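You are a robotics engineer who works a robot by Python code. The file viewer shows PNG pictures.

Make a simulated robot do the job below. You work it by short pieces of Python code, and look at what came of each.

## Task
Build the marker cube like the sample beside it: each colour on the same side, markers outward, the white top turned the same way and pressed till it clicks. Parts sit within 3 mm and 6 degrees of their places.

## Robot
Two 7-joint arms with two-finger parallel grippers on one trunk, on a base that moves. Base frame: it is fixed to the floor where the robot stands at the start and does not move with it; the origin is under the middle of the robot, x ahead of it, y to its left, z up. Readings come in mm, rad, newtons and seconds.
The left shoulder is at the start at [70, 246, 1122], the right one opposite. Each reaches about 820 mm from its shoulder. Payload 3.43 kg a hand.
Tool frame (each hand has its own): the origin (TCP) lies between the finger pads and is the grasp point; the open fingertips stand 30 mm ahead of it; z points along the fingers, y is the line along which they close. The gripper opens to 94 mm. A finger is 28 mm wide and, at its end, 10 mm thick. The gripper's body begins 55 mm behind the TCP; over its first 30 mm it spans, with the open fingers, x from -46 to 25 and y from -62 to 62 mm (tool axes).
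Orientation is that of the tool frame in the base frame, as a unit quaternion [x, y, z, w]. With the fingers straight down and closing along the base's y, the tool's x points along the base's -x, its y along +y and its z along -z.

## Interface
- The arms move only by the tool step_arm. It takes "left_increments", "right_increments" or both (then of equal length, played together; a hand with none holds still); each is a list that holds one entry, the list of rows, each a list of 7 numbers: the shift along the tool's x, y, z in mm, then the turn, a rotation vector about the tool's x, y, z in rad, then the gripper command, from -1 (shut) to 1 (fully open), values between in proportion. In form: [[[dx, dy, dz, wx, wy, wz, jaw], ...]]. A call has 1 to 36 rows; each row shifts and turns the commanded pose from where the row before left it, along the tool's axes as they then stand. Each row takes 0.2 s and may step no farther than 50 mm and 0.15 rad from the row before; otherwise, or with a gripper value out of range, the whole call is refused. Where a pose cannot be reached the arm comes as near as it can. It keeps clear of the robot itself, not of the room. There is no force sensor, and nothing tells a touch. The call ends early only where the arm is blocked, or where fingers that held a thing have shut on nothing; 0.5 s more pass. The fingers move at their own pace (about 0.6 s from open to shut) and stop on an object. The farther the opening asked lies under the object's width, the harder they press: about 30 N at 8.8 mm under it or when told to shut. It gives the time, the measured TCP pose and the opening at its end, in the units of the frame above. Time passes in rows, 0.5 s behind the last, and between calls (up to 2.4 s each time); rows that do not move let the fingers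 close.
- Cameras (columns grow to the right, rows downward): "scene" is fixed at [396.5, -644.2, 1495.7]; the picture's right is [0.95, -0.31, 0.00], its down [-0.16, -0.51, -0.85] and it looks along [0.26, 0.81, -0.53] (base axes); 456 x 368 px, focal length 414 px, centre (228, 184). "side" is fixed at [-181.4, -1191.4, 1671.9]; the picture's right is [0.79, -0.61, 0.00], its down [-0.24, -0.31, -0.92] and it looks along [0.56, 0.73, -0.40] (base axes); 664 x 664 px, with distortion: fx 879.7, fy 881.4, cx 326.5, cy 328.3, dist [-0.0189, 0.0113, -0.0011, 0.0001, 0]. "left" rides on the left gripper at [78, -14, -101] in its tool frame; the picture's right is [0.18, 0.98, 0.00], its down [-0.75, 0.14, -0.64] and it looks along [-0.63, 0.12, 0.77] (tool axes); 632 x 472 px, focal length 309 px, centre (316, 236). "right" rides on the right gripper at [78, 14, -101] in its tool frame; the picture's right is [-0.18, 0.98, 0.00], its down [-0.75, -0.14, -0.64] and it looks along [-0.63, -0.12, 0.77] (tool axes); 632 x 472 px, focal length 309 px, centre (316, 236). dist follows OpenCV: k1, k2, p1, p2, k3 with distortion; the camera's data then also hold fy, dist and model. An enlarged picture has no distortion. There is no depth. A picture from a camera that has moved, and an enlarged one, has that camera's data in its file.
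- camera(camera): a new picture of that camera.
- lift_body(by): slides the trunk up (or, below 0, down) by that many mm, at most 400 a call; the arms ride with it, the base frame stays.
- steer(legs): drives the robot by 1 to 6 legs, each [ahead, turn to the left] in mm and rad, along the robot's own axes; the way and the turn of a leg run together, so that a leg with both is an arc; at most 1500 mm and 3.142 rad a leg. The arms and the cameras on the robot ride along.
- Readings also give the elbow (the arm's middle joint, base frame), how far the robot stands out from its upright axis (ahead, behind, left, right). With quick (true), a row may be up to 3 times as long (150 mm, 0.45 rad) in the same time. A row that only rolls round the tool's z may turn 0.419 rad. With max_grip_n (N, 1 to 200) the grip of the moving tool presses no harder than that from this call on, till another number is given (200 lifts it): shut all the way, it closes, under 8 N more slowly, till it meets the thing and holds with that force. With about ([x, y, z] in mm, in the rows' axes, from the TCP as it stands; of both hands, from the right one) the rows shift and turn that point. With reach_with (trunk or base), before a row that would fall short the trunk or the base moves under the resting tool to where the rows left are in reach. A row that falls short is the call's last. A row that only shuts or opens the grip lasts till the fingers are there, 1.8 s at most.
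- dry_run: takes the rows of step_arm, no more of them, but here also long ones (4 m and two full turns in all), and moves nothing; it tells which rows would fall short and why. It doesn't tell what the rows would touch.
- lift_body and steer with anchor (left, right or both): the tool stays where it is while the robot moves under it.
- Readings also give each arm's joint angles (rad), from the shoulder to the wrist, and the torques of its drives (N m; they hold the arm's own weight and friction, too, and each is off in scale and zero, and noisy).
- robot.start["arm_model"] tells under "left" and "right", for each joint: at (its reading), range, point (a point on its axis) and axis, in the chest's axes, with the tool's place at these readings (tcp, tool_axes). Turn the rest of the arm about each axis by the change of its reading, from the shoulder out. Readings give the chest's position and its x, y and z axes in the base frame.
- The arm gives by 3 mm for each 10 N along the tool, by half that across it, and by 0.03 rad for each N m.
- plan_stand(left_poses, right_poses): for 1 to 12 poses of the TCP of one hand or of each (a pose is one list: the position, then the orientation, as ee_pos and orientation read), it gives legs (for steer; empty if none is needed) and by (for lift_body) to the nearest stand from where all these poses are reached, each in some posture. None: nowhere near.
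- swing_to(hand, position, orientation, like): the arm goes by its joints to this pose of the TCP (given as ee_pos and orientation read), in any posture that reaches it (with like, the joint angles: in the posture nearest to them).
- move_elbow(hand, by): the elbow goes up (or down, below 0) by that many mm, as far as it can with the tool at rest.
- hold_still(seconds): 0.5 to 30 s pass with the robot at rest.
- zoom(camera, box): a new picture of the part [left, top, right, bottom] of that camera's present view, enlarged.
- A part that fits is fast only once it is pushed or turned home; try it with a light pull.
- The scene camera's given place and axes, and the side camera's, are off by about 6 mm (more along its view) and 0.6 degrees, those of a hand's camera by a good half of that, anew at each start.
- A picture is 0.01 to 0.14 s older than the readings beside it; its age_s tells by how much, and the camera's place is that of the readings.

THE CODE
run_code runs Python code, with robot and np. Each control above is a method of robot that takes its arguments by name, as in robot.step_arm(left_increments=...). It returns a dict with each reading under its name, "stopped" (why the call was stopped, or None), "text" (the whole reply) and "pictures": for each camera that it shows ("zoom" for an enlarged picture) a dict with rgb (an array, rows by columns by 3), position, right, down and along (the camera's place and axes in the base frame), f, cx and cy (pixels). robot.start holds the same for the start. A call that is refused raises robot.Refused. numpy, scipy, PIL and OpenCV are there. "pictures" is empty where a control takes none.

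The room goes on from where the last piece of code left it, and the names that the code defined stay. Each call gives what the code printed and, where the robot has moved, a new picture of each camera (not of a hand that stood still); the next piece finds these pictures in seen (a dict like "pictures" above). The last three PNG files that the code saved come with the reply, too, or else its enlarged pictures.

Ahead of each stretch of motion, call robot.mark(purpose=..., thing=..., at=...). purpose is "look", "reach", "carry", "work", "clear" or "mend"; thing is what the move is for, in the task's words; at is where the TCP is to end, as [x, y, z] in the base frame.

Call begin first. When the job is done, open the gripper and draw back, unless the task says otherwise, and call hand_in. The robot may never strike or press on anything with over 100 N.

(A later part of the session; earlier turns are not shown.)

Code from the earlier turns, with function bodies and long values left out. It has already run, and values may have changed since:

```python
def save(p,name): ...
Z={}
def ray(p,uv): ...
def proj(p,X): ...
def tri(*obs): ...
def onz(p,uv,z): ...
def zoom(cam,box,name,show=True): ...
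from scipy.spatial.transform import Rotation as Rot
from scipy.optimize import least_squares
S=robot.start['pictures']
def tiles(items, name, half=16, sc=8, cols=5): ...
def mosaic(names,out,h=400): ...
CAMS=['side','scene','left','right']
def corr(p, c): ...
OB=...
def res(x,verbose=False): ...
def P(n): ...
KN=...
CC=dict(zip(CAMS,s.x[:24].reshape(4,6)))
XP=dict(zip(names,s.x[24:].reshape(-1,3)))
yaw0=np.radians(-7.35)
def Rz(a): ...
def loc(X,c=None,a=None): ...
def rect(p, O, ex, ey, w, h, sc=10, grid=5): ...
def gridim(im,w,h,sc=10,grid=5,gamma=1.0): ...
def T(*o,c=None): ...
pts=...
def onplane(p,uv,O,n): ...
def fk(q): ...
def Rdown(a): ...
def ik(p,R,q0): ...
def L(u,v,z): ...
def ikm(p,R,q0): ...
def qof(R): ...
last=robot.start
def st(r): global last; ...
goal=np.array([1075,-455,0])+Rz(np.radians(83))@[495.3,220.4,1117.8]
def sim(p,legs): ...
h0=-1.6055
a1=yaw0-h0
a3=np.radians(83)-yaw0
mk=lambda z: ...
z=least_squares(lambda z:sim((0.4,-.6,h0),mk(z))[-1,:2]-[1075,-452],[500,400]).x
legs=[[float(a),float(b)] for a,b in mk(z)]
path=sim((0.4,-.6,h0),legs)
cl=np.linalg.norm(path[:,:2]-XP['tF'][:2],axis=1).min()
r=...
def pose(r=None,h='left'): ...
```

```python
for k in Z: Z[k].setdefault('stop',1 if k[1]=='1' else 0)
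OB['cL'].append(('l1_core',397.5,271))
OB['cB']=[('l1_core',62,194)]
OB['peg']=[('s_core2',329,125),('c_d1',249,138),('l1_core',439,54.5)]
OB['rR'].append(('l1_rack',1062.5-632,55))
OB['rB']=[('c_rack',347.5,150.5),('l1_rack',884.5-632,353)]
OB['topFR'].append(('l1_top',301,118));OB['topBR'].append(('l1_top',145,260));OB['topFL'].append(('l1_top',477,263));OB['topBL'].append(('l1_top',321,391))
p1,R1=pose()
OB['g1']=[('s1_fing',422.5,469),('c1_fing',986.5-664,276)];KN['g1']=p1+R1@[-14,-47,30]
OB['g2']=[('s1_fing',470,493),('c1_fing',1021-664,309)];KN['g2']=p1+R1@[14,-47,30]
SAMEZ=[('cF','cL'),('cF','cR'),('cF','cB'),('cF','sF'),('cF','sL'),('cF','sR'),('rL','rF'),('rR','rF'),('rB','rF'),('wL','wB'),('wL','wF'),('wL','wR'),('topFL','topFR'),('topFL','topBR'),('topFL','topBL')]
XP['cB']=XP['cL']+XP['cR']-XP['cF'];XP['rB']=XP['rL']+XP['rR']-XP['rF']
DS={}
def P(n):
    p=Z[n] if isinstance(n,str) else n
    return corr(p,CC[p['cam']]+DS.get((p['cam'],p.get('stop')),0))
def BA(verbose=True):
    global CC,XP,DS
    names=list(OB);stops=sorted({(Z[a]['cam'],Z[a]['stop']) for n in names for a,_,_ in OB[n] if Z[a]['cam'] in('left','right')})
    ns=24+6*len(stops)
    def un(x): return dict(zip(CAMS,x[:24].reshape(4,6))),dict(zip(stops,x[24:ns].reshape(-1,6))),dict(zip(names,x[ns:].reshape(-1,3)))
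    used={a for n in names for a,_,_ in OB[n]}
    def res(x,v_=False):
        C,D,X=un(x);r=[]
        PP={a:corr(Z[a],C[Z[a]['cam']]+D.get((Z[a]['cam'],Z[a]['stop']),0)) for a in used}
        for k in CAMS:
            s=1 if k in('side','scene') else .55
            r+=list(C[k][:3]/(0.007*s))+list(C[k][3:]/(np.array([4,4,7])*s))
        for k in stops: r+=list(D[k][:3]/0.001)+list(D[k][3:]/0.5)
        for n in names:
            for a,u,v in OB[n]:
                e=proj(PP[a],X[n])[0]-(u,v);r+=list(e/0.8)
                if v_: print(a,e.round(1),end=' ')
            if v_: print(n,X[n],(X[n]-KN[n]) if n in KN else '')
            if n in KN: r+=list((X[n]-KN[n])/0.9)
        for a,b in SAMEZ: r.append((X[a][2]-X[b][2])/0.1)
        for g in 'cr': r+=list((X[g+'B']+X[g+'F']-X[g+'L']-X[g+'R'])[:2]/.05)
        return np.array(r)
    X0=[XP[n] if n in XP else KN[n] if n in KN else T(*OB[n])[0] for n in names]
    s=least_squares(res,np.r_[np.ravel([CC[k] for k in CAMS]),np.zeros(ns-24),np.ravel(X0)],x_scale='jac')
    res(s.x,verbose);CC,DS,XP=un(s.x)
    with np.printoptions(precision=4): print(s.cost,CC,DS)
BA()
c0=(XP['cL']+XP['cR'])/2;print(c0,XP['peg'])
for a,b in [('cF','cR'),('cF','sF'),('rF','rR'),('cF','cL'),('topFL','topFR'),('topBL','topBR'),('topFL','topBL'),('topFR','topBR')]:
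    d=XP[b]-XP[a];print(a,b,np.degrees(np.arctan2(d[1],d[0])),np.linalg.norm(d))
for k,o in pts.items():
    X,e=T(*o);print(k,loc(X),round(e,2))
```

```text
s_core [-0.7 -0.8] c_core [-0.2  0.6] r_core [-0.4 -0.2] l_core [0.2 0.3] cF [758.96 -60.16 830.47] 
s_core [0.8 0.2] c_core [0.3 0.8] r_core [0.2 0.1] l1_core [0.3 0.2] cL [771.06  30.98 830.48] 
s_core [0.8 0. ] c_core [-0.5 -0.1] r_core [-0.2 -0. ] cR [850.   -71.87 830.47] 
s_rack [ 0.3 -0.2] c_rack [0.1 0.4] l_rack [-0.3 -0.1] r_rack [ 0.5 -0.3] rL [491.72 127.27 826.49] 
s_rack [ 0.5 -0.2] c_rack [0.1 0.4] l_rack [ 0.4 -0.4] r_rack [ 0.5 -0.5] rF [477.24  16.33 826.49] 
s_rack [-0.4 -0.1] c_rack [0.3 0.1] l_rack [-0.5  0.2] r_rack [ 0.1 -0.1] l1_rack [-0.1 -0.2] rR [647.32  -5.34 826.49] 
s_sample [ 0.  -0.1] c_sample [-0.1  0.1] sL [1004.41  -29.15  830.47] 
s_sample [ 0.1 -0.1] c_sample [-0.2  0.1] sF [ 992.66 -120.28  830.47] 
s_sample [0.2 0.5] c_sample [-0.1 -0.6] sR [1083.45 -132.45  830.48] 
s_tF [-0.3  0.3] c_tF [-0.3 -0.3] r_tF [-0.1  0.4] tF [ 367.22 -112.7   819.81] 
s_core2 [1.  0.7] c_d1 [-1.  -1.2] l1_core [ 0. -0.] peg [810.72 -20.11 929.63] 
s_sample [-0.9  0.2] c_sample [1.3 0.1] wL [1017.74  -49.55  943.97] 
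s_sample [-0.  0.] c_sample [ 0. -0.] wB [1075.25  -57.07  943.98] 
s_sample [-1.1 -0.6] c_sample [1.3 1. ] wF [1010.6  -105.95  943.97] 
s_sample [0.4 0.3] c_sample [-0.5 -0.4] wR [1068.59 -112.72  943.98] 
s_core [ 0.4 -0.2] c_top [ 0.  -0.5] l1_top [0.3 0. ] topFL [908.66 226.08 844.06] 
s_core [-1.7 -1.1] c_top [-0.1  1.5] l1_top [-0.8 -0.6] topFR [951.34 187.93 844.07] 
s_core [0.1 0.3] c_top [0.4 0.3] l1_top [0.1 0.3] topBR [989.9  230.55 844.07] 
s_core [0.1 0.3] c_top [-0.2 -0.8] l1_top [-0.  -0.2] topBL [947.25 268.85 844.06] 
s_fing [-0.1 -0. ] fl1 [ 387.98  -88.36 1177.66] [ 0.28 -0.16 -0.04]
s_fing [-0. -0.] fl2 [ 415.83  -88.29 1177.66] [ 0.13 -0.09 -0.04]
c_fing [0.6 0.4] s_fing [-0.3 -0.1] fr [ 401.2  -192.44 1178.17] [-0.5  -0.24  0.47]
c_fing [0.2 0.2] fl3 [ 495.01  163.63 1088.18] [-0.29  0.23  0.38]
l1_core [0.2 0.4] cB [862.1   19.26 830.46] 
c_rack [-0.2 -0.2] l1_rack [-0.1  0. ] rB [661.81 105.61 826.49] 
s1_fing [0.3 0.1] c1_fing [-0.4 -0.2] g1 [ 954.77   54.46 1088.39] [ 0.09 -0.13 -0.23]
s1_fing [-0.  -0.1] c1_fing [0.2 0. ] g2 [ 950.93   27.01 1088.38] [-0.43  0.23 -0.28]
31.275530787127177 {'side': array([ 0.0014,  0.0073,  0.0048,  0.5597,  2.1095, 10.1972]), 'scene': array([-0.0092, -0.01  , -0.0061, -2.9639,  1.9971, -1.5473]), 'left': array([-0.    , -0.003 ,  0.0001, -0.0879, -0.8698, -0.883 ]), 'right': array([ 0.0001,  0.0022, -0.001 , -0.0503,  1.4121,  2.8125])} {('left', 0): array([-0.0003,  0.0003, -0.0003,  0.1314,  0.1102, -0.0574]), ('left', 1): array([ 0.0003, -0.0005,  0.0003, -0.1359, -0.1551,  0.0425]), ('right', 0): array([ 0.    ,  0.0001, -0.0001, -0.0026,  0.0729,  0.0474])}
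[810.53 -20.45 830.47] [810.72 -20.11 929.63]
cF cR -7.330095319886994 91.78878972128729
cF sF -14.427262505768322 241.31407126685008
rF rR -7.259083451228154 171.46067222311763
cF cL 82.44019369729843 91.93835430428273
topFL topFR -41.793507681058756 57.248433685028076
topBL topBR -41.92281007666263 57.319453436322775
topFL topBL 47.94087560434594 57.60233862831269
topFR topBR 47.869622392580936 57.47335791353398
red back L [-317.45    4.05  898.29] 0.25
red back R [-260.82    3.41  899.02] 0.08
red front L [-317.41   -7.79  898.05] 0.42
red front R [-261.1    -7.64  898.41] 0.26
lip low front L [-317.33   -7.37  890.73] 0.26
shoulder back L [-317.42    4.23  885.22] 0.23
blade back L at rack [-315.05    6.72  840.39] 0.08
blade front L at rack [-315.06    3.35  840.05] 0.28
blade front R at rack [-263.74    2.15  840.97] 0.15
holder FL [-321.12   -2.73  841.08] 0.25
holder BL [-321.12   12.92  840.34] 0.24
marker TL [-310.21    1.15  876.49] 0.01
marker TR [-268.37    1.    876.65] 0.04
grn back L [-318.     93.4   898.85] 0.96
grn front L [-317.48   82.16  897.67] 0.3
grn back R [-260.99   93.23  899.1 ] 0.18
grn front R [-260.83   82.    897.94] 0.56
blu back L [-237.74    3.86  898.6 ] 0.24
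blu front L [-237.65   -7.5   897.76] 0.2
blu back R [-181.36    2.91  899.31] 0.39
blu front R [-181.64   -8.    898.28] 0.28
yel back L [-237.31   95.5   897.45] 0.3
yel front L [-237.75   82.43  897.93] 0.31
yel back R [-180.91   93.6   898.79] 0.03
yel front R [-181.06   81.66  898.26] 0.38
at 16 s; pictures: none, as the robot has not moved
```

```python
def jaw(w): return float(np.clip(w/47-1,-1,1))
def yawof(R): return np.arctan2(-R[1,0],-R[0,0])
def wrap(a): return (a+np.pi)%(2*np.pi)-np.pi
def rows_from(poses,start=None):
    p,R=pose() if start is None else start;rows=[]
    for p2,R2,j in poses:
        rows.append([float(x) for x in np.r_[R.T@(p2-p),Rot.from_matrix(R.T@R2).as_rotvec(),j]]);p,R=p2,R2
    return rows
def ease(n,k=0.25):
    t=(np.arange(n)+.5)/n;v=np.minimum(1,np.minimum(t,1-t)/k);return np.cumsum(v)/v.sum()
def curve(wps,rad):
    out=[wps[0]]
    for a,b,c in zip(wps,wps[1:],wps[2:]):
        la,lc=np.linalg.norm(a-b),np.linalg.norm(c-b)
        s_=b+(a-b)/la*min(rad,la*.49 if a is not wps[0] else la);e=b+(c-b)/lc*min(rad,lc*.49 if c is not wps[-1] else lc)
        out+=[(1-t)**2*s_+2*t*(1-t)*b+t*t*e for t in np.linspace(0,1,20)]
    out=np.array(out+[wps[-1]]);d=np.r_[0,np.cumsum(np.linalg.norm(np.diff(out,axis=0),axis=1))]
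    return out,d
def path(wps,R2,j0,j1,dyaw=None,rad=30,turn=(0,0),vmax=38,wmax=.135,nmin=3,start=None,jturn=None):
    # turn: mm at the start and at the end of the way without turning
    p,R=pose() if start is None else start
    pts_,d=curve([p]+[np.array(w,float) for w in wps],rad)
    if dyaw is None: dyaw=wrap(yawof(R2)-yawof(R))
    else: dyaw=dyaw+wrap(yawof(R2)-yawof(R)-dyaw)
    rest=Rot.from_matrix((Rz(dyaw)@R).T@R2).as_rotvec()
    s_=np.linspace(0,d[-1],400);f=np.clip((s_-turn[0])/(d[-1]-turn[0]-turn[1]),0,1)
    cost=np.r_[0,np.cumsum(np.maximum(np.diff(s_)/vmax,np.diff(f)*(abs(dyaw)+np.linalg.norm(rest))/wmax))]
    n=int(min(36,max(nmin,np.ceil(cost[-1]/0.8))));k=min(.3,max(.02,1-cost[-1]/n))
    out=[]
    for e in ease(n,k):
        s1=np.interp(e*cost[-1],cost,s_);f1=np.interp(s1,s_,f)
        out.append((np.array([np.interp(s1,d,pts_[:,i]) for i in range(3)]),Rz(dyaw*f1)@R@Rot.from_rotvec(rest*f1).as_matrix(),j0+(j1-j0)*f1))
    return out
def go(poses,start=None,**kw):
    r=robot.step_arm(left_increments=[rows_from(poses,start)],**kw);st(r)
    p,R=pose();print('  err',Rz(yaw0).T@(p-poses[-1][0]),'rot mrad',1000*Rz(yaw0).T@Rot.from_matrix(R@poses[-1][1].T).as_rotvec(),'rows',len(poses))
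    ex=r['text'].split('\n');ex=ex[[i for i,l in enumerate(ex) if l.startswith('chest axes')][0]+1:]
    if ex: print(ex)
    return r
def dry(poses): print(robot.dry_run(left_increments=[rows_from(poses)])['text'])
def mark(pu,th,at): robot.mark(purpose=pu,thing=th,at=[float(x) for x in at])
R0=Rdown(yaw0)
ps=path([L(-289.2,1,1000),L(-289.2,1,945)],R0,1,jaw(32),rad=50,turn=(0,20))
dry(ps)
# whole job
allp=[(L(-289.2,1,1000),R0),(L(-289.2,1,917),R0),(L(-289.2,1,1030),R0),(L(-150,20,1040),Rdown(yaw0+np.pi/2)),(L(0,35.5,1030),Rdown(yaw0+np.pi)),(L(0,35.5,953),Rdown(yaw0+np.pi)),(L(-100,20,1000),Rdown(yaw0+np.pi/2)),(L(-209,1,917),R0),(L(35.5,0,1040),Rdown(yaw0+np.pi/2)),(L(35.5,0,953),Rdown(yaw0+np.pi/2)),(L(-289,90,917),R0),(L(-35.5,0,1040),Rdown(yaw0-np.pi/2)),(L(-35.5,0,953),Rdown(yaw0-np.pi/2)),(L(-209,90,917),R0),(L(0,-35.5,1040),R0),(L(0,-35.5,953),R0),(np.array([949.3,228.4,900]),Rdown(np.radians(-42))),(np.array([949.3,228.4,866]),Rdown(np.radians(-42))),(L(0,0,970),R0)]
dry([(a,b,0) for a,b in allp])
```

```text
every row is in reach
every row is in reach
at 16 s; pictures: scene, side
```

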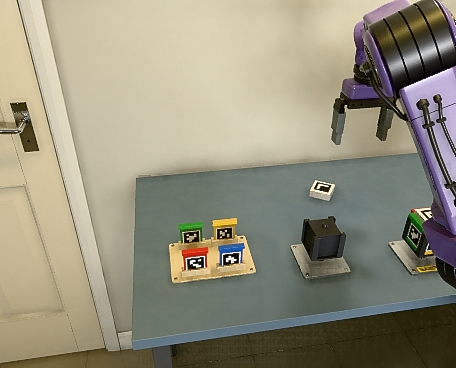

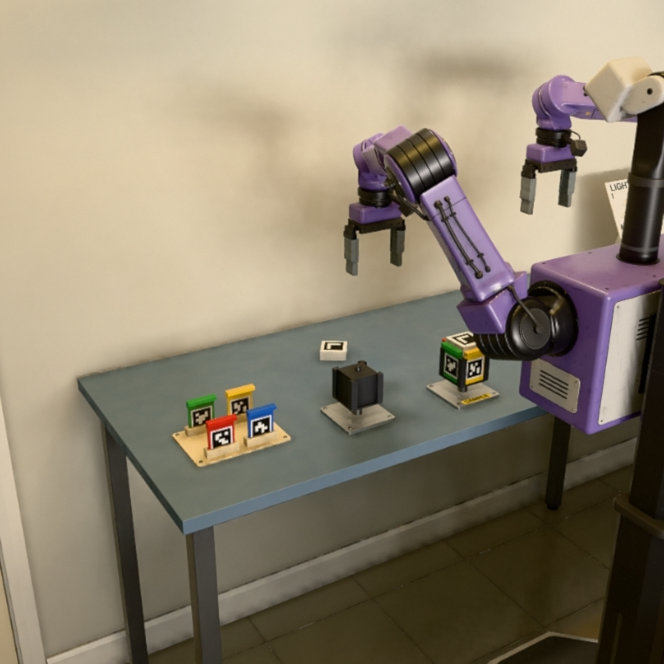

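```python
mark('reach','red plate',L(-289.2,1,917))
r=go(ps)
def zat(cam,X,size,name,show=True,stop=None):
    p=robot.camera(camera=cam)['pictures'][cam] if cam in('left','right') else S[cam]
    p=dict(p);p['cam']=cam
    u,v=proj(P(p),X)[0];H,Wd=p['rgb'].shape[:2];w=size;h=size*H/Wd
    l=np.clip(u-w/2,0,Wd-w);t=np.clip(v-h/2,0,H-h)
    z=zoom(cam,[l,t,l+w,t+h],name,show);z['stop']=last['t'];z['pose']=pose();return z
zat('left',L(-289,1,890),210,'l2')
zat('side',L(-289,1,900),110,'s2')
zat('scene',L(-289,1,900),90,'c2')
```

```text
t 19.6 stopped None | L [522.4  18.1 941.7] loc [-290.69    1.37  941.7 ] w 31.7
  q [2.719, 1.639, 0.501, 1.506, -0.962, -2.019, -1.002] elbow [545.7, -315.5, 1111.6] tau [8.2, -14.05, 8.12, 1.16, -0.27, -0.11, 0.12] base [1066.8, -472.7, 1.452] chest [1065.3, -469.7, 1125.0] ori [0.063, 0.998, -0.002, 0.002]
  err [-1.49  0.37 -3.3 ] rot mrad [-3.74 -4.25  2.2 ] rows 16
at 20 s; pictures: scene, left, side, l2.png, s2.png, c2.png
```

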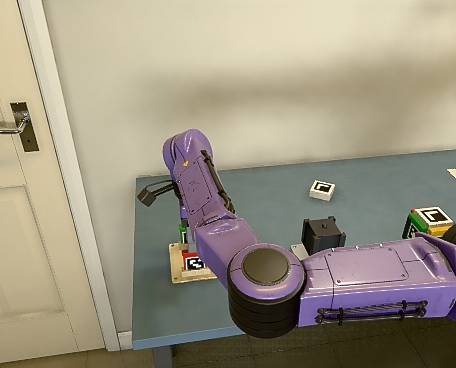

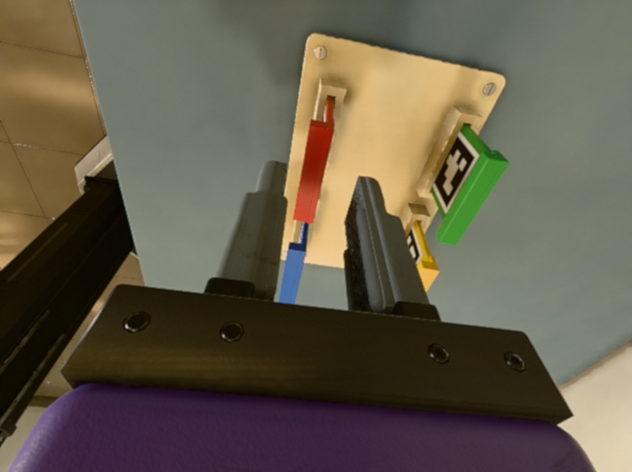

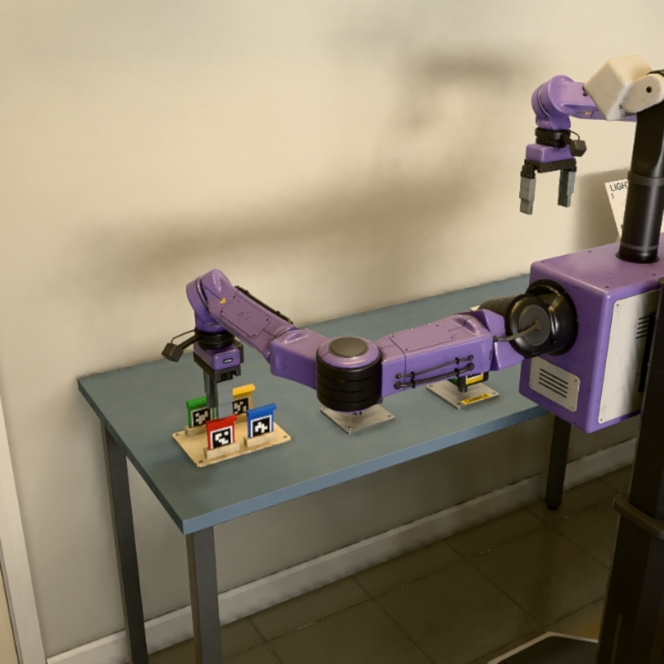

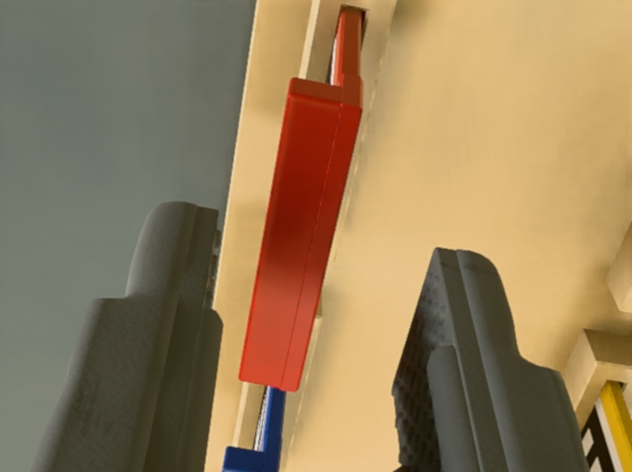

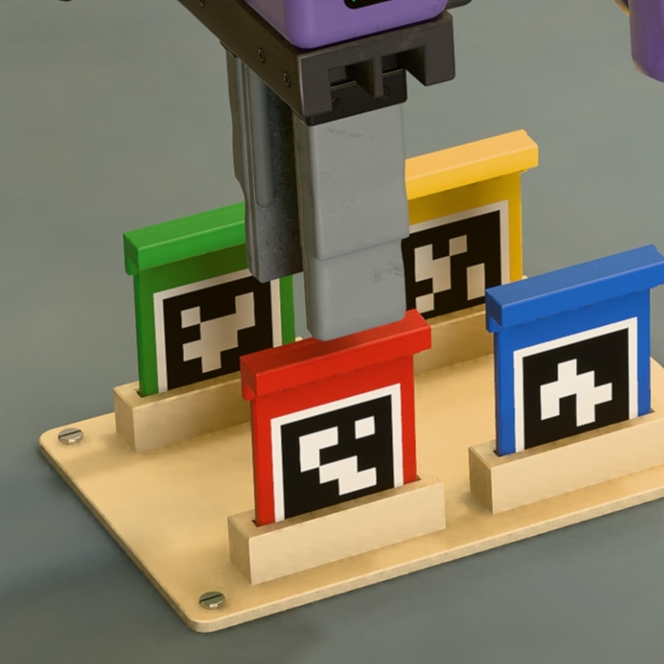

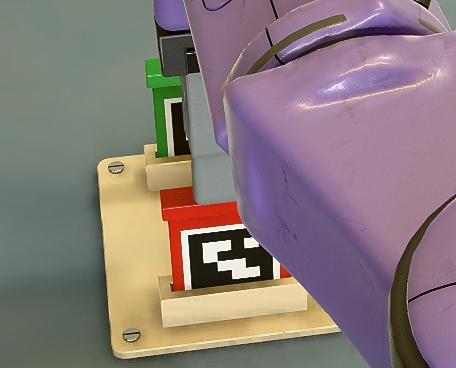

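```python
rc=robot.camera(camera='left');print(rc.keys(),rc['text'])
pp=rc['pictures']['left']
with np.printoptions(precision=4):
    for q_ in (pp,Z['l2'],r['pictures'].get('left',pp)):
        p,R=pose();print(R.T@(q_['position']-p),R.T@q_['right'],R.T@q_['along'])
z=zoom('left',[295,20,525,192],'l2b');z['stop']=last['t']
items=[]
for n,X in [('rF',XP['rF']),('rL',XP['rL'])]: items.append((Z['l2b'],proj(P('l2b'),X)[0],n))
for n in ['red back L','red front L','red back R','red front R']: items.append((Z['l2'],proj(P('l2'),T(*pts[n])[0])[0],n))
p,R=pose()
for n,t in [('l2',(14,16,30)),('l2',(14,-16,30)),('s2',(14,16,30)),('s2',(14,-16,30))]: items.append((Z[n],proj(P(n),p+R@t)[0],n+str(t)))
for i in items: print(i[2],i[1])
tiles(items,'t.png')
```

```text
dict_keys(['stopped', 'text', 'taken', 'pictures']) taken
[ 77.0707 -16.4456 -99.8672] [ 0.1853  0.9827 -0.0029] [-0.6303  0.1212  0.7667]
[ 77.0707 -16.4456 -99.8672] [ 0.1853  0.9827 -0.0029] [-0.6303  0.1212  0.7667]
[ 77.0707 -16.4456 -99.8672] [ 0.1853  0.9827 -0.0029] [-0.6303  0.1212  0.7667]
rF [73.25 85.83]
rL [538.39 188.24]
red back L [370.5  103.58]
red front L [295.47  89.01]
red back R [300.42 389.4 ]
red front R [244.13 377.78]
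l2(14, 16, 30) [438.66 232.47]
l2(14, -16, 30) [233.47 197.39]
s2(14, 16, 30) [260.   287.95]
s2(14, -16, 30) [304.59 332.82]
at 20 s; pictures: l2b.png, t.png
```

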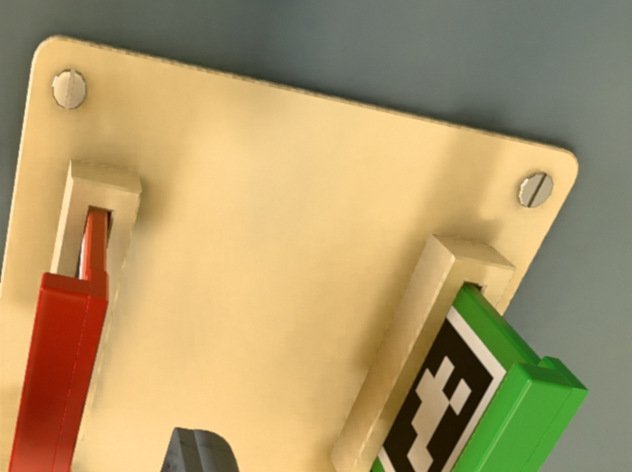

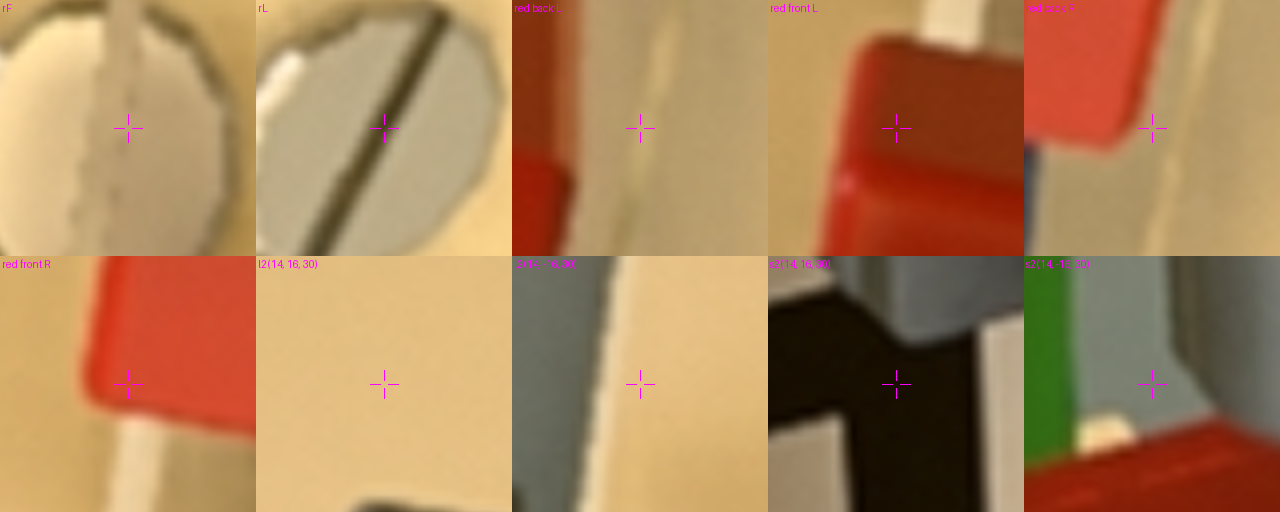

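```python
for n,b in [('l2c',[115,280,255,385]),('l2d',[410,305,550,410])]:
    z=zoom('left',b,n,False);z['stop']=last['t']
mosaic(['l2c','l2d'],'m1.png')
Z['l0']=dict(S['left']);Z['l0']['stop']=0
items=[(Z['l2'],(218,209),'a'),(Z['l2'],(436,247),'b'),(Z['l2'],(392,392),'c'),(Z['l0'],(216,151),'d'),(Z['l0'],(421,187),'e'),(Z['l0'],(402,231),'f'),(Z['s2'],(261,283),'g'),(Z['s2'],(261,56),'h'),(Z['s2'],(286,79),'i'),(Z['s2'],(309,329),'j'),
(Z['s1_fing'],(270,266),'k'),(Z['s1_fing'],(318,257),'l'),(Z['s1_fing'],(430,237),'m'),(Z['s1_fing'],(476,228),'n'),(Z['c1_fing'],(187,91),'o'),(Z['c1_fing'],(236,87),'p'),(Z['c1_fing'],(356,78),'q')]
tiles(items,'t.png')
```

```text
l2c 0
l2d 632
at 20 s; pictures: m1.png, t.png
```

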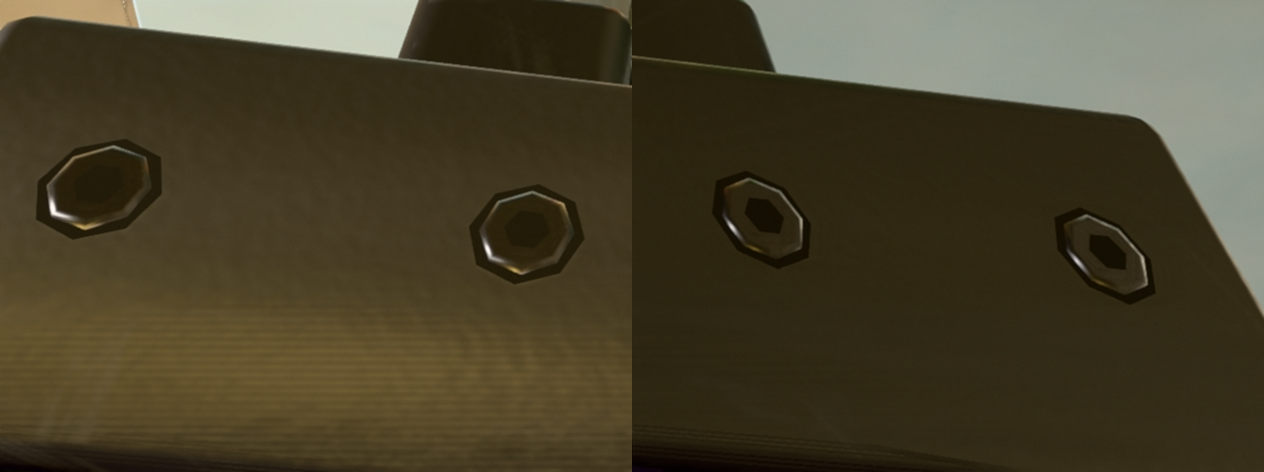

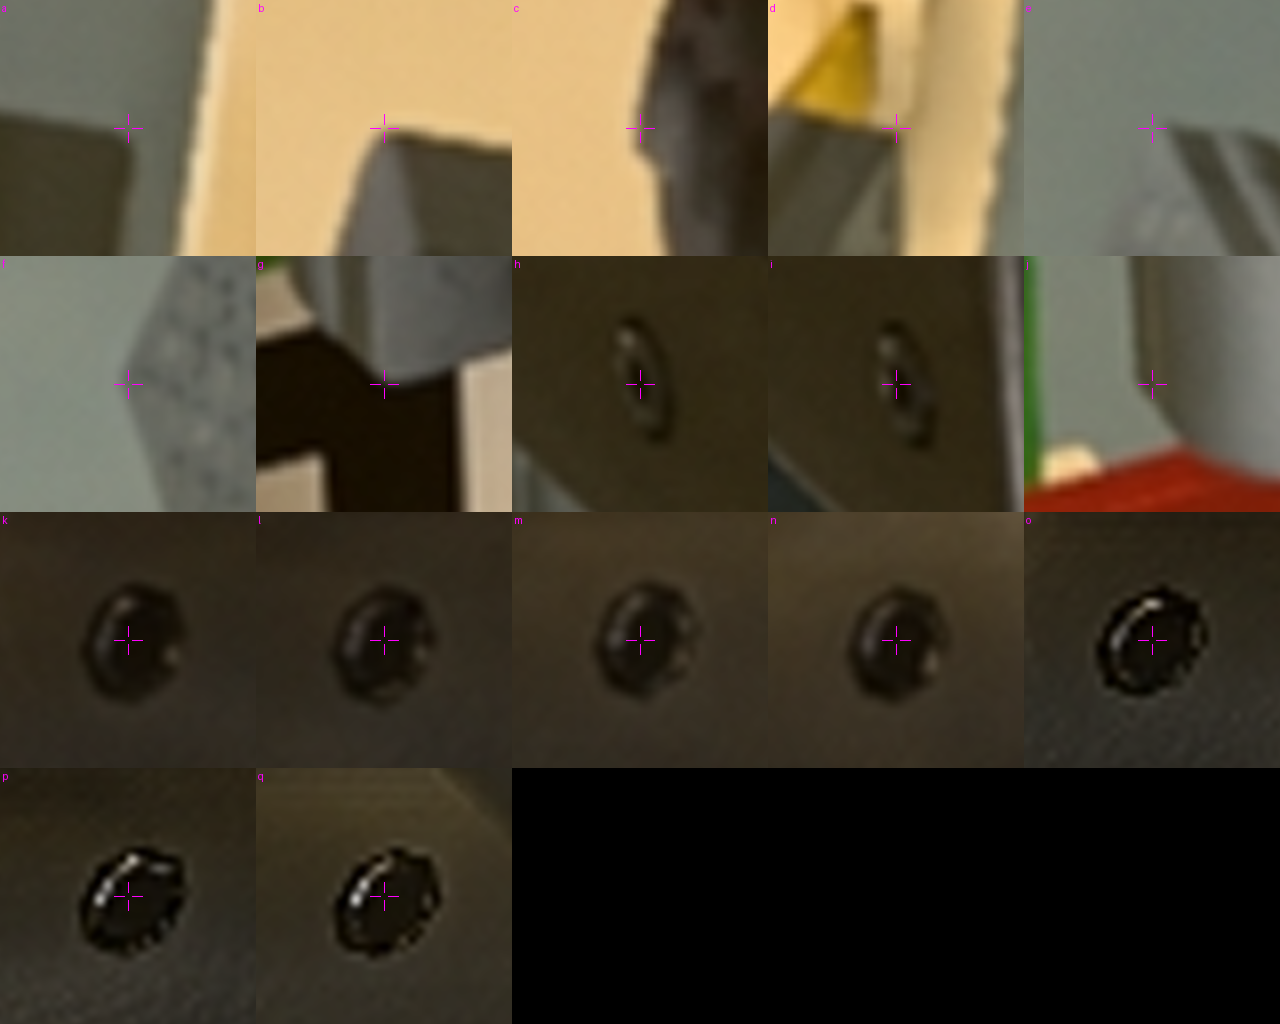

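```python
def camR(p):
    R=np.stack([p['right'],p['down'],p['along']],1);U_,_,Vt=np.linalg.svd(R);return U_@Vt
def setcam(p,o,R):
    q=dict(p);q['position']=o;q['right'],q['down'],q['along']=R.T;return q
ST={0:(pose(robot.start),S['left'],94.0),1:((p1,R1),Z['l1_core'],94.0),last['t']:(pose(),Z['l2'],31.7)}
MR0=camR({'right':np.array([.1837,.983,0]),'along':np.array([-.6308,.118,.7668]),'down':np.cross([-.6308,.118,.7668],[.1837,.983,0])});Mt0=np.array([77.4,-15.,-99.3])
for k in('g1','g2'): OB.pop(k,None)
OB['rF'].append(('l2b',69.7,88.7));OB['rL'].append(('l2b',536.3,189.7))
for n,uv in [('red back L',(362.5,110)),('red front L',(288,95)),('red back R',(297,393.5)),('red front R',(238,380))]:
    OB[n]=pts[n]+[('l2',)+uv]
SIG={n:1.8 for n in OB if n.startswith('red')}
TO=[('f',1,-1,'l2',218.8,209.7),('f',1,1,'l2',435.3,247),('f',1,-1,'l0',216.3,151.3),('f',1,1,'l0',421.3,186),('f',-1,1,'l0',401.3,230.5),('f',1,1,'s2',260.8,283.3),
('f',-1,-1,'s1_fing',422.5,469),('f',-1,-1,'c1_fing',322.5,276),('f',1,-1,'s1_fing',470,493),('f',1,-1,'c1_fing',357,309),
('s',0,-1,'s2',261.3,55.5),('s',1,-1,'s2',287,79),
('s',1,1,'s1_fing',270.7,266.3),('s',0,1,'s1_fing',318,257.6),('s',0,-1,'s1_fing',431,237),('s',1,-1,'s1_fing',476.3,228.5),('s',1,1,'c1_fing',187,91.2),('s',0,1,'c1_fing',236.5,87.5),('s',0,-1,'c1_fing',356.5,78.7),
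('s',1,-1,'l2c',99,186),('s',0,-1,'l2c',526.5,231),('s',0,1,'l2d',131.5,217),('s',1,1,'l2d',475,253)]
HS={k:np.zeros(6) for k in ST};MM=np.zeros(6);EE=np.zeros(6);GG=np.array([14,30,0,20,-62,27,48.])
rv=lambda x:Rot.from_rotvec(x).as_matrix()
def hand(k,h=None):
    h=HS[k] if h is None else h;p,R=ST[k][0];return p+R@h[3:],R@rv(h[:3])
def mount(m=None):
    m=MM if m is None else m;return Mt0+m[3:],MR0@rv(m[:3])
def lcam(p,H,M=None):
    M=mount() if M is None else M;return setcam(p,H[0]+H[1]@M[0],H[1]@M[1])
def tpt(t,g,w):
    return np.array([t[1]*g[0],t[2]*(w/2+g[2]),g[1]]) if t[0]=='f' else np.array([g[3],t[2]*g[5+t[1]],g[4]])
def P(n):
    p=Z[n] if isinstance(n,str) else n
    if p['cam']=='left' and p.get('stop') in HS: return lcam(p,hand(p['stop']))
    return corr(p,CC[p['cam']])
def BA(verbose=True):
    global XP,HS,MM,EE,GG
    names=list(OB);stops=list(ST);FC=['side','scene','right']
    ns=37+6*len(stops)
    def un(x): return dict(zip(FC,x[:18].reshape(3,6))),x[18:24],x[24:30],x[30:37],dict(zip(stops,x[37:ns].reshape(-1,6))),dict(zip(names,x[ns:].reshape(-1,3)))
    used={a for n in names for a,_,_ in OB[n]}|{t[3] for t in TO}
    def res(x,v_=False):
        C,m,e_,g,Hh,X=un(x);r=[];M=mount(m);Me=mount(e_);H={k:hand(k,Hh[k]) for k in stops}
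        PP={a:(lcam(Z[a],H[Z[a]['stop']],M) if Z[a]['cam']=='left' else corr(Z[a],C[Z[a]['cam']])) for a in used}
        for k in FC:
            s=1 if k!='right' else .6
            r+=list(C[k][:3]/(0.007*s))+list(C[k][3:]/(np.array([4,4,7])*s))
        r+=list((m-e_)[:3]/.004)+list((m-e_)[3:]/3)+list((g[:3]-[14,30,0])/[.7,.5,.5])
        for k in stops:
            r+=list(Hh[k][:3]/0.002)+list(Hh[k][3:]/0.8)
            gc=ST[k][1];Rh=camR(gc)@Me[1].T;ph=gc['position']-Rh@Me[0]
            a=Rot.from_matrix(H[k][1].T@Rh).as_rotvec();b=H[k][1].T@(ph-H[k][0]);r+=list(a/.002)+list(b/.8)
            if v_: print('stop',k,'true-read',1000*Hh[k][:3],Hh[k][3:],' camread-true',1000*a,b)
        for n in names:
            for a,u,v in OB[n]:
                e=proj(PP[a],X[n])[0]-(u,v);r+=list(e/SIG.get(n,.7))
                if v_ and np.abs(e).max()>1.5: print(n,a,e.round(1))
            if n in KN: r+=list((X[n]-KN[n])/1.2)
        for t in TO:
            k=Z[t[3]]['stop'];e=proj(PP[t[3]],H[k][0]+H[k][1]@tpt(t,g,ST[k][2]))[0]-t[4:];r+=list(e/(1.5 if t[3] in('l2c','l2d') else .7))
            if v_ and np.abs(e).max()>1.2: print(t,e.round(1))
        for a,b in SAMEZ: r.append((X[a][2]-X[b][2])/0.1)
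        for g_ in 'cr': r+=list((X[g_+'B']+X[g_+'F']-X[g_+'L']-X[g_+'R'])[:2]/.05)
        return np.array(r)
    X0=[XP[n] if n in XP else T(*OB[n])[0] for n in names]
    s=least_squares(res,np.r_[np.ravel([CC[k] for k in FC]),MM,EE,GG,np.ravel([HS.get(k,np.zeros(6)) for k in stops]),np.ravel(X0)],x_scale='jac')
    res(s.x,verbose);C,MM,EE,GG,HS,XP=un(s.x);CC.update(C)
    sd=np.sqrt(np.diag(np.linalg.inv(s.jac.T@s.jac)))
    with np.printoptions(precision=4): print(s.cost,C,'\nM',MM,'sd',sd[18:24],'\nE',EE,'G',GG)
BA()
print('core',loc((XP['cL']+XP['cR'])/2),loc(XP['peg']))
H=hand(last['t']);print('hand',loc(H[0]),1000*Rz(yaw0).T@Rot.from_matrix(H[1]@R0.T).as_rotvec())
for n in OB:
    if n.startswith('red'): print(n,loc(XP[n]))
```

```text
stop 0 true-read [-0.45 -0.9  -0.09] [-0.42  0.05  0.09]  camread-true [0.31 0.54 1.36] [-0.08 -0.21  0.21]
stop 1 true-read [1.43 0.38 0.94] [0.12 0.56 0.66]  camread-true [ 0.42 -0.51 -0.62] [ 0.22  0.55 -0.01]
stop 19.6 true-read [-1.13 -0.14 -0.27] [-0.22 -0.22 -0.59]  camread-true [-1.76  0.48 -1.37] [-0.3  -0.38 -0.25]
topFR s_core [-1.7 -1.1]
topFR c_top [-0.2  1.5]
49.23711718977363 {'side': array([0.0009, 0.0069, 0.0051, 1.6   , 1.7295, 7.0405]), 'scene': array([-0.0096, -0.0104, -0.0057, -2.5846,  2.0093, -2.9828]), 'right': array([ 0.0009,  0.0017, -0.0016, -0.2855,  1.7365,  2.2955])} 
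M [-0.0007 -0.0049 -0.001   2.4621  0.0764  0.9841] sd [0.0014 0.0009 0.0009 0.2995 0.1016 0.4788] 
E [ 0.0001 -0.     -0.0001  0.2482 -0.427   0.2581] G [ 13.7214  30.0621   0.9346  24.4684 -63.9509  21.6268  39.3836]
core [  0.19  -0.33 829.7 ] [  0.3   -0.08 929.15]
hand [-290.47    1.15  942.29] [-2.6  -4.39  2.47]
red back L [-317.69    3.95  897.63]
red front L [-317.65   -7.86  897.33]
red back R [-261.04    3.42  898.31]
red front R [-261.37   -7.81  897.66]
at 20 s; pictures: none, as the robot has not moved
```

```python
g=L(-289.4,1,916.5)
ps=path([g],R0,jaw(32),jaw(26),vmax=10,start=H)
ps+=[(g,R0,-1)]
r=go(ps,start=H)
zat('left',L(-289,1,880),160,'l3')
zat('side',L(-289,1,900),110,'s3')
```

```text
t 21.2 stopped None | L [522.7  18.  916.2] loc [-290.38    1.31  916.2 ] w 10.8
  q [2.695, 1.646, 0.461, 1.515, -1.021, -1.923, -1.045] elbow [544.2, -318.0, 1102.6] tau [7.61, -13.15, 8.09, 1.21, -0.35, -0.12, 0.16] base [1066.8, -472.7, 1.452] chest [1065.5, -469.7, 1125.0] ori [0.064, 0.998, 0.0, -0.003]
  err [-0.98  0.31 -0.3 ] rot mrad [-0.38  5.99  0.2 ] rows 5
at 21 s; pictures: scene, left, side, l3.png, s3.png
```

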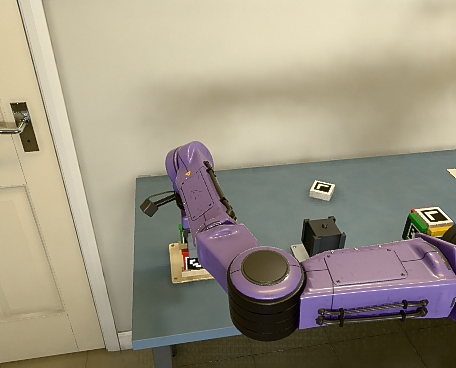

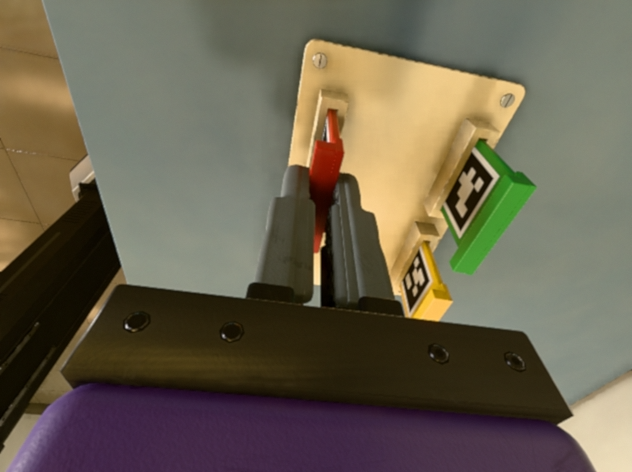

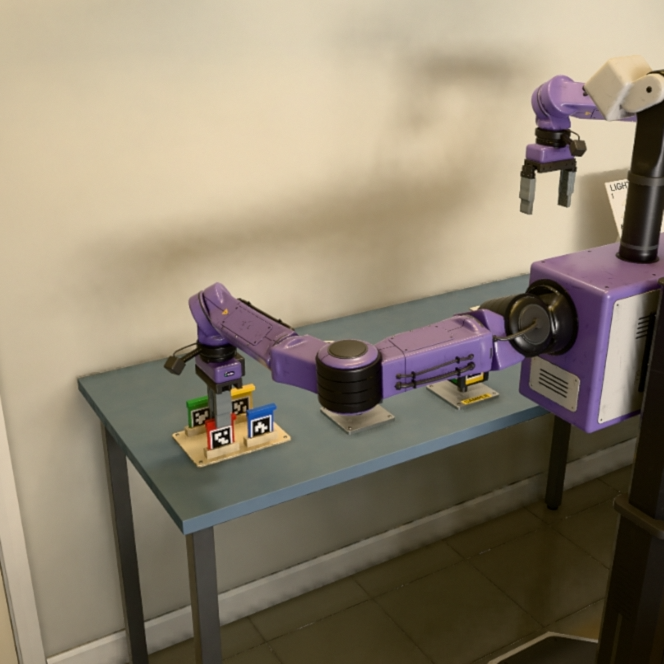

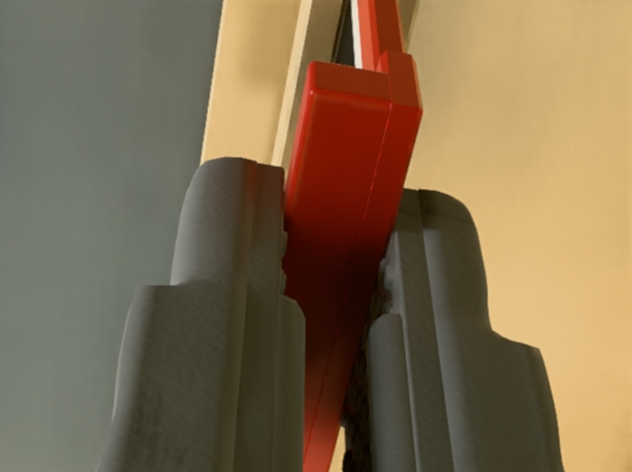

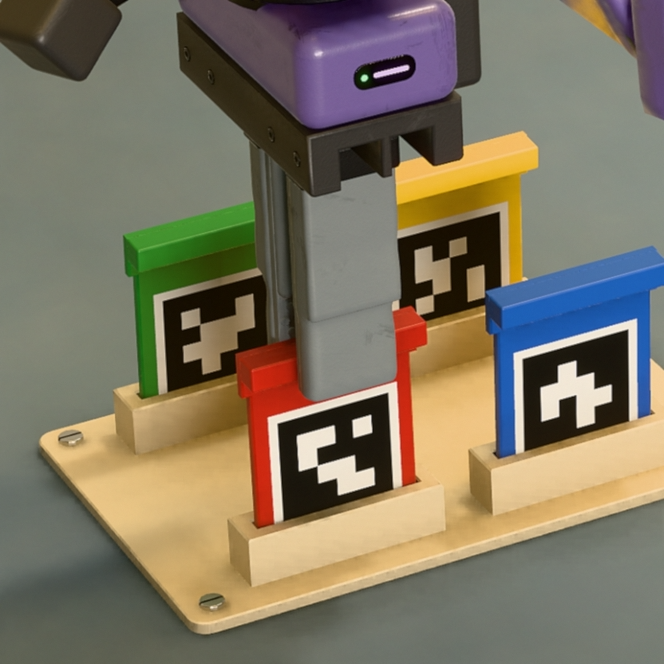

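```python
def est():
    # hand pose: mean of the reading and of the hand camera's given place
    p,R=pose();gc=robot.camera(camera='left')['pictures']['left'];Me=mount(EE)
    Rh=camR(gc)@Me[1].T;ph=gc['position']-Rh@Me[0]
    return (p+ph)/2,R@rv(.5*Rot.from_matrix(R.T@Rh).as_rotvec())
def show(H,Rt): print('hand',loc(H[0]),'mrad',1000*Rz(yaw0).T@Rot.from_matrix(H[1]@Rt.T).as_rotvec())
H=est();show(H,R0)
z=zoom('left',[295,25,535,205],'l3b',False);z['stop']=last['t'];ST3=(pose(),Z['l3'],10.8)
Rr=Rdown(yaw0+np.pi)
tg=L(0,35.5,1019)
ps=path([H[0]+[0,0,126],L(0,35.5,1052),tg],Rr,-1,-1,dyaw=np.pi,rad=36,turn=(60,12),start=H,vmax=30)
mark('carry','red plate',L(0,35.5,952))
r=go(ps,start=H)
def look(X,tag,sl=130):
    zat('left',X,sl,'l'+tag);zat('side',X+[0,0,20],90,'s'+tag);zat('scene',X+[0,0,20],100,'c'+tag)
H=est();show(H,Rr)
look(L(10,31.5,922),'4')
```

```text
hand [-289.55    1.51  916.7 ] mrad [-0.75  5.82  1.79]
t 28.1 stopped None | L [ 814.    13.  1021.1] loc [  -0.83   33.62 1021.1 ] w 10.8
  q [2.663, 1.019, 0.557, 1.976, -0.618, -1.663, 2.704] elbow [607.7, -244.3, 1258.8] tau [10.43, -5.86, 7.15, -3.07, -0.41, 0.07, 0.1] base [1066.8, -472.7, 1.452] chest [1066.0, -470.2, 1122.0] ori [0.998, -0.067, 0.001, -0.003]
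  err [-0.83 -1.88  2.1 ] rot mrad [ 6.11 -1.61 -5.79] rows 33
hand [  -0.89   33.72 1021.48] mrad [ 5.72 -1.56 -4.07]
at 28 s; pictures: scene, left, side, l4.png, s4.png, c4.png
```

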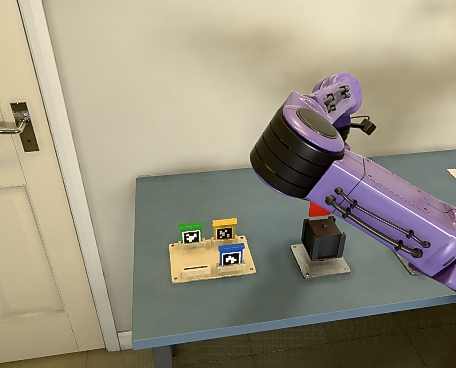

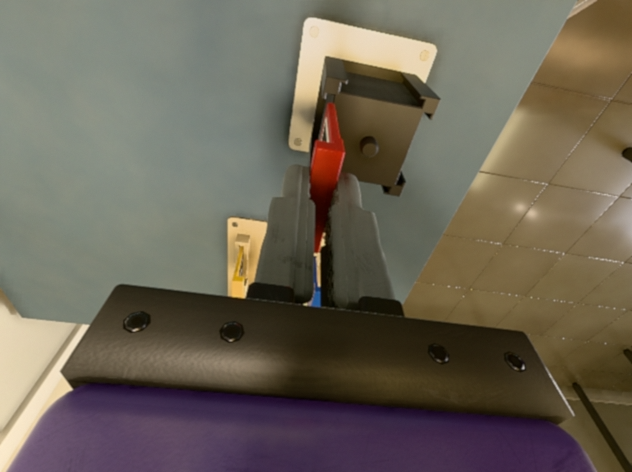

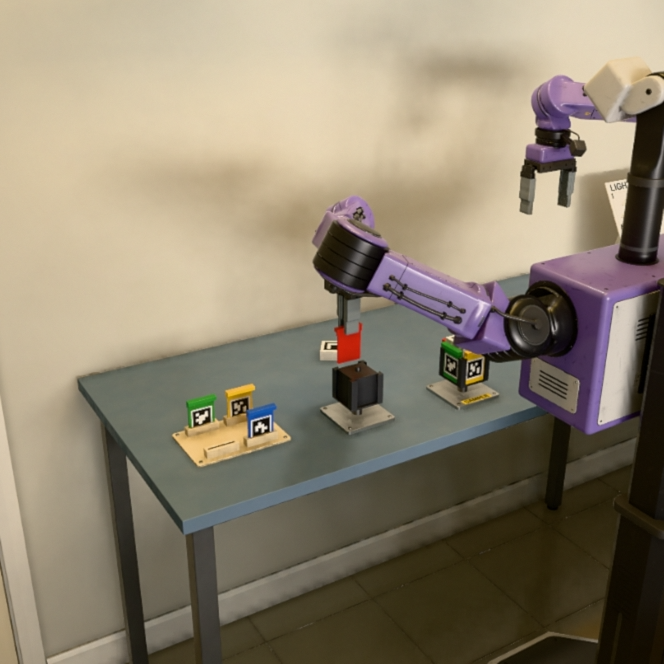

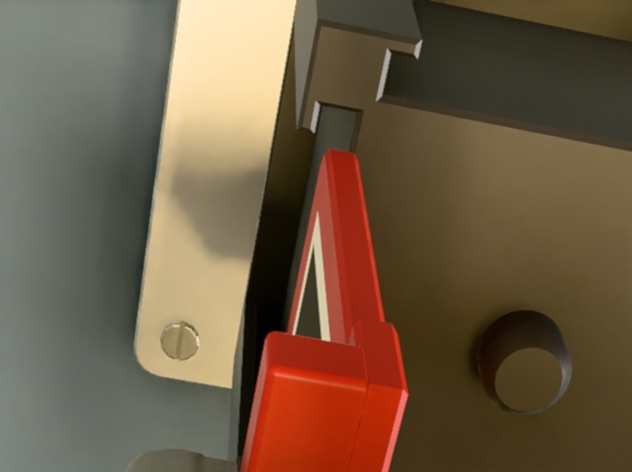

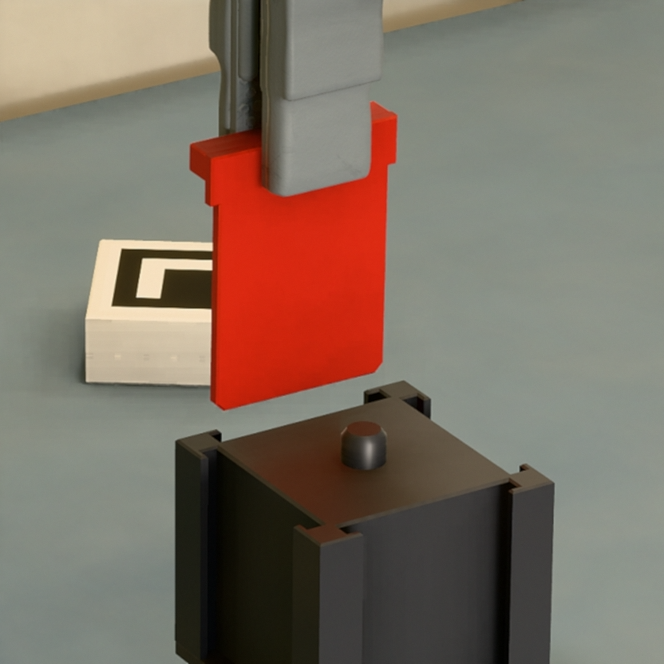

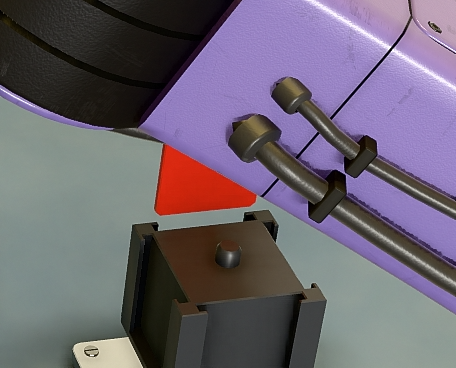

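```python
def zl(box,n,show=True):
    z=zoom('left',box,n,show);z['stop']=last['t'];return z
zl([270,15,470,165],'l4b');zl([290,70,395,149],'l4c')
zat('side',L(0,31,935),50,'s4b',False);zat('scene',L(0,31,925),50,'c4b',False)
mosaic(['s4b','c4b'],'m.png')
ST[last['t']]=(pose(),Z['l4'],10.8);ST[Z['l3']['stop']]=ST3
```

```text
s4b 0
c4b 664
at 28 s; pictures: l4b.png, l4c.png, m.png
```

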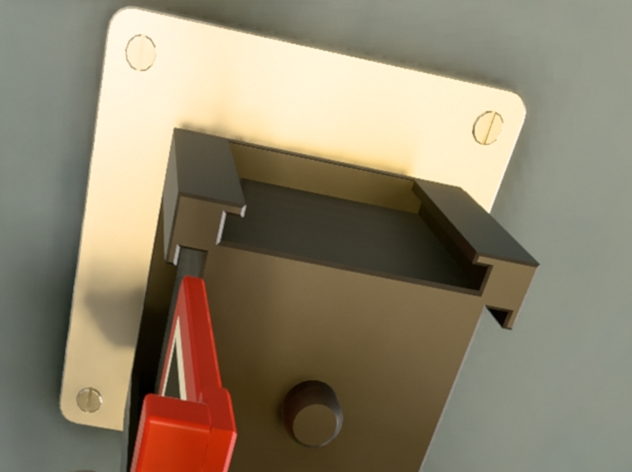

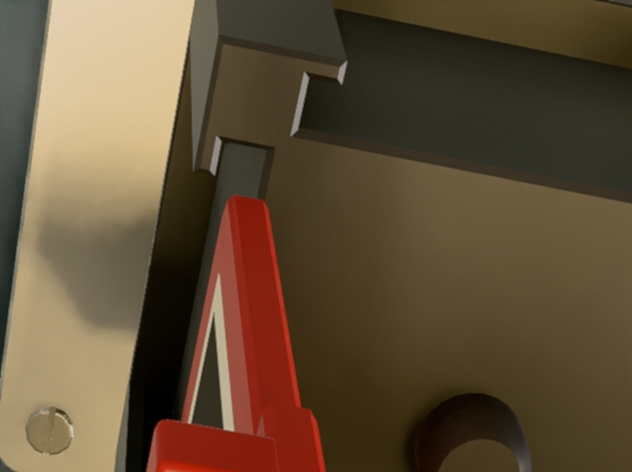

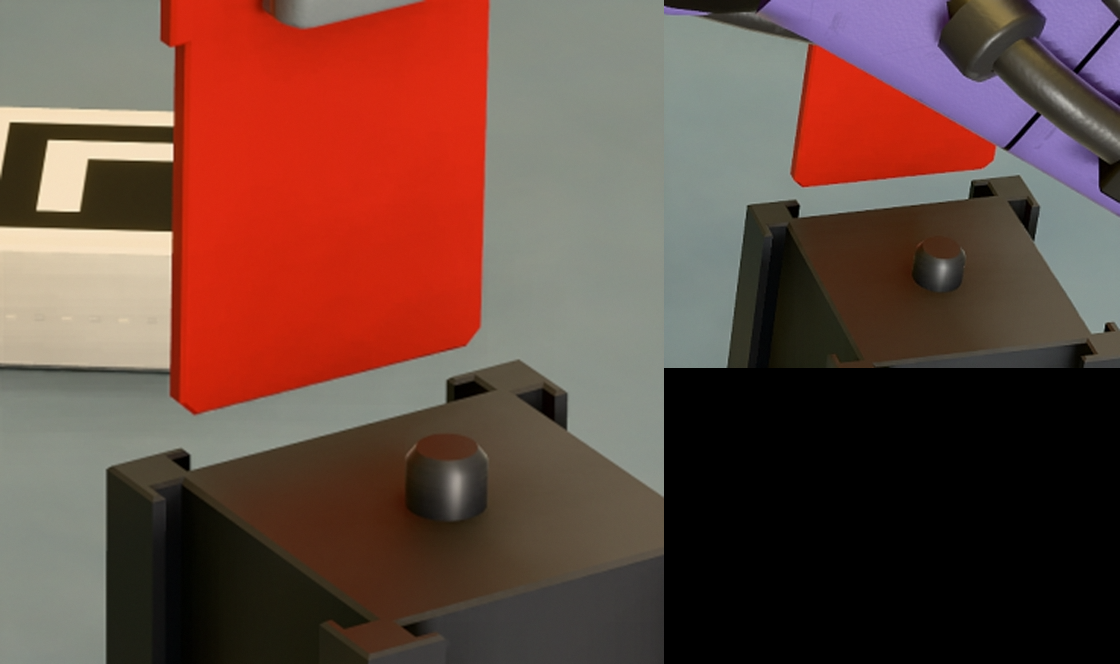

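```python
items=[]
for a,n in [('l4b','cB'),('l4b','cR'),('l4b','cL'),('l4b','peg'),('l3b','rF'),('l3b','rL')]: items.append((Z[a],proj(P(a),XP[n])[0].round(),n))
for uv in [(188,55),(211,77),(271,135),(296,159)]: items.append((Z['s3'],uv,str(uv)))
for i in items: print(i[2],i[1])
tiles(items,'t.png',half=32,sc=4)
```

```text
cB [144.  49.]
cR [491. 126.]
cL [ 92. 396.]
peg [318. 418.]
rF [68. 85.]
rL [560. 191.]
(188, 55) (188, 55)
(211, 77) (211, 77)
(271, 135) (271, 135)
(296, 159) (296, 159)
at 28 s; pictures: t.png
```

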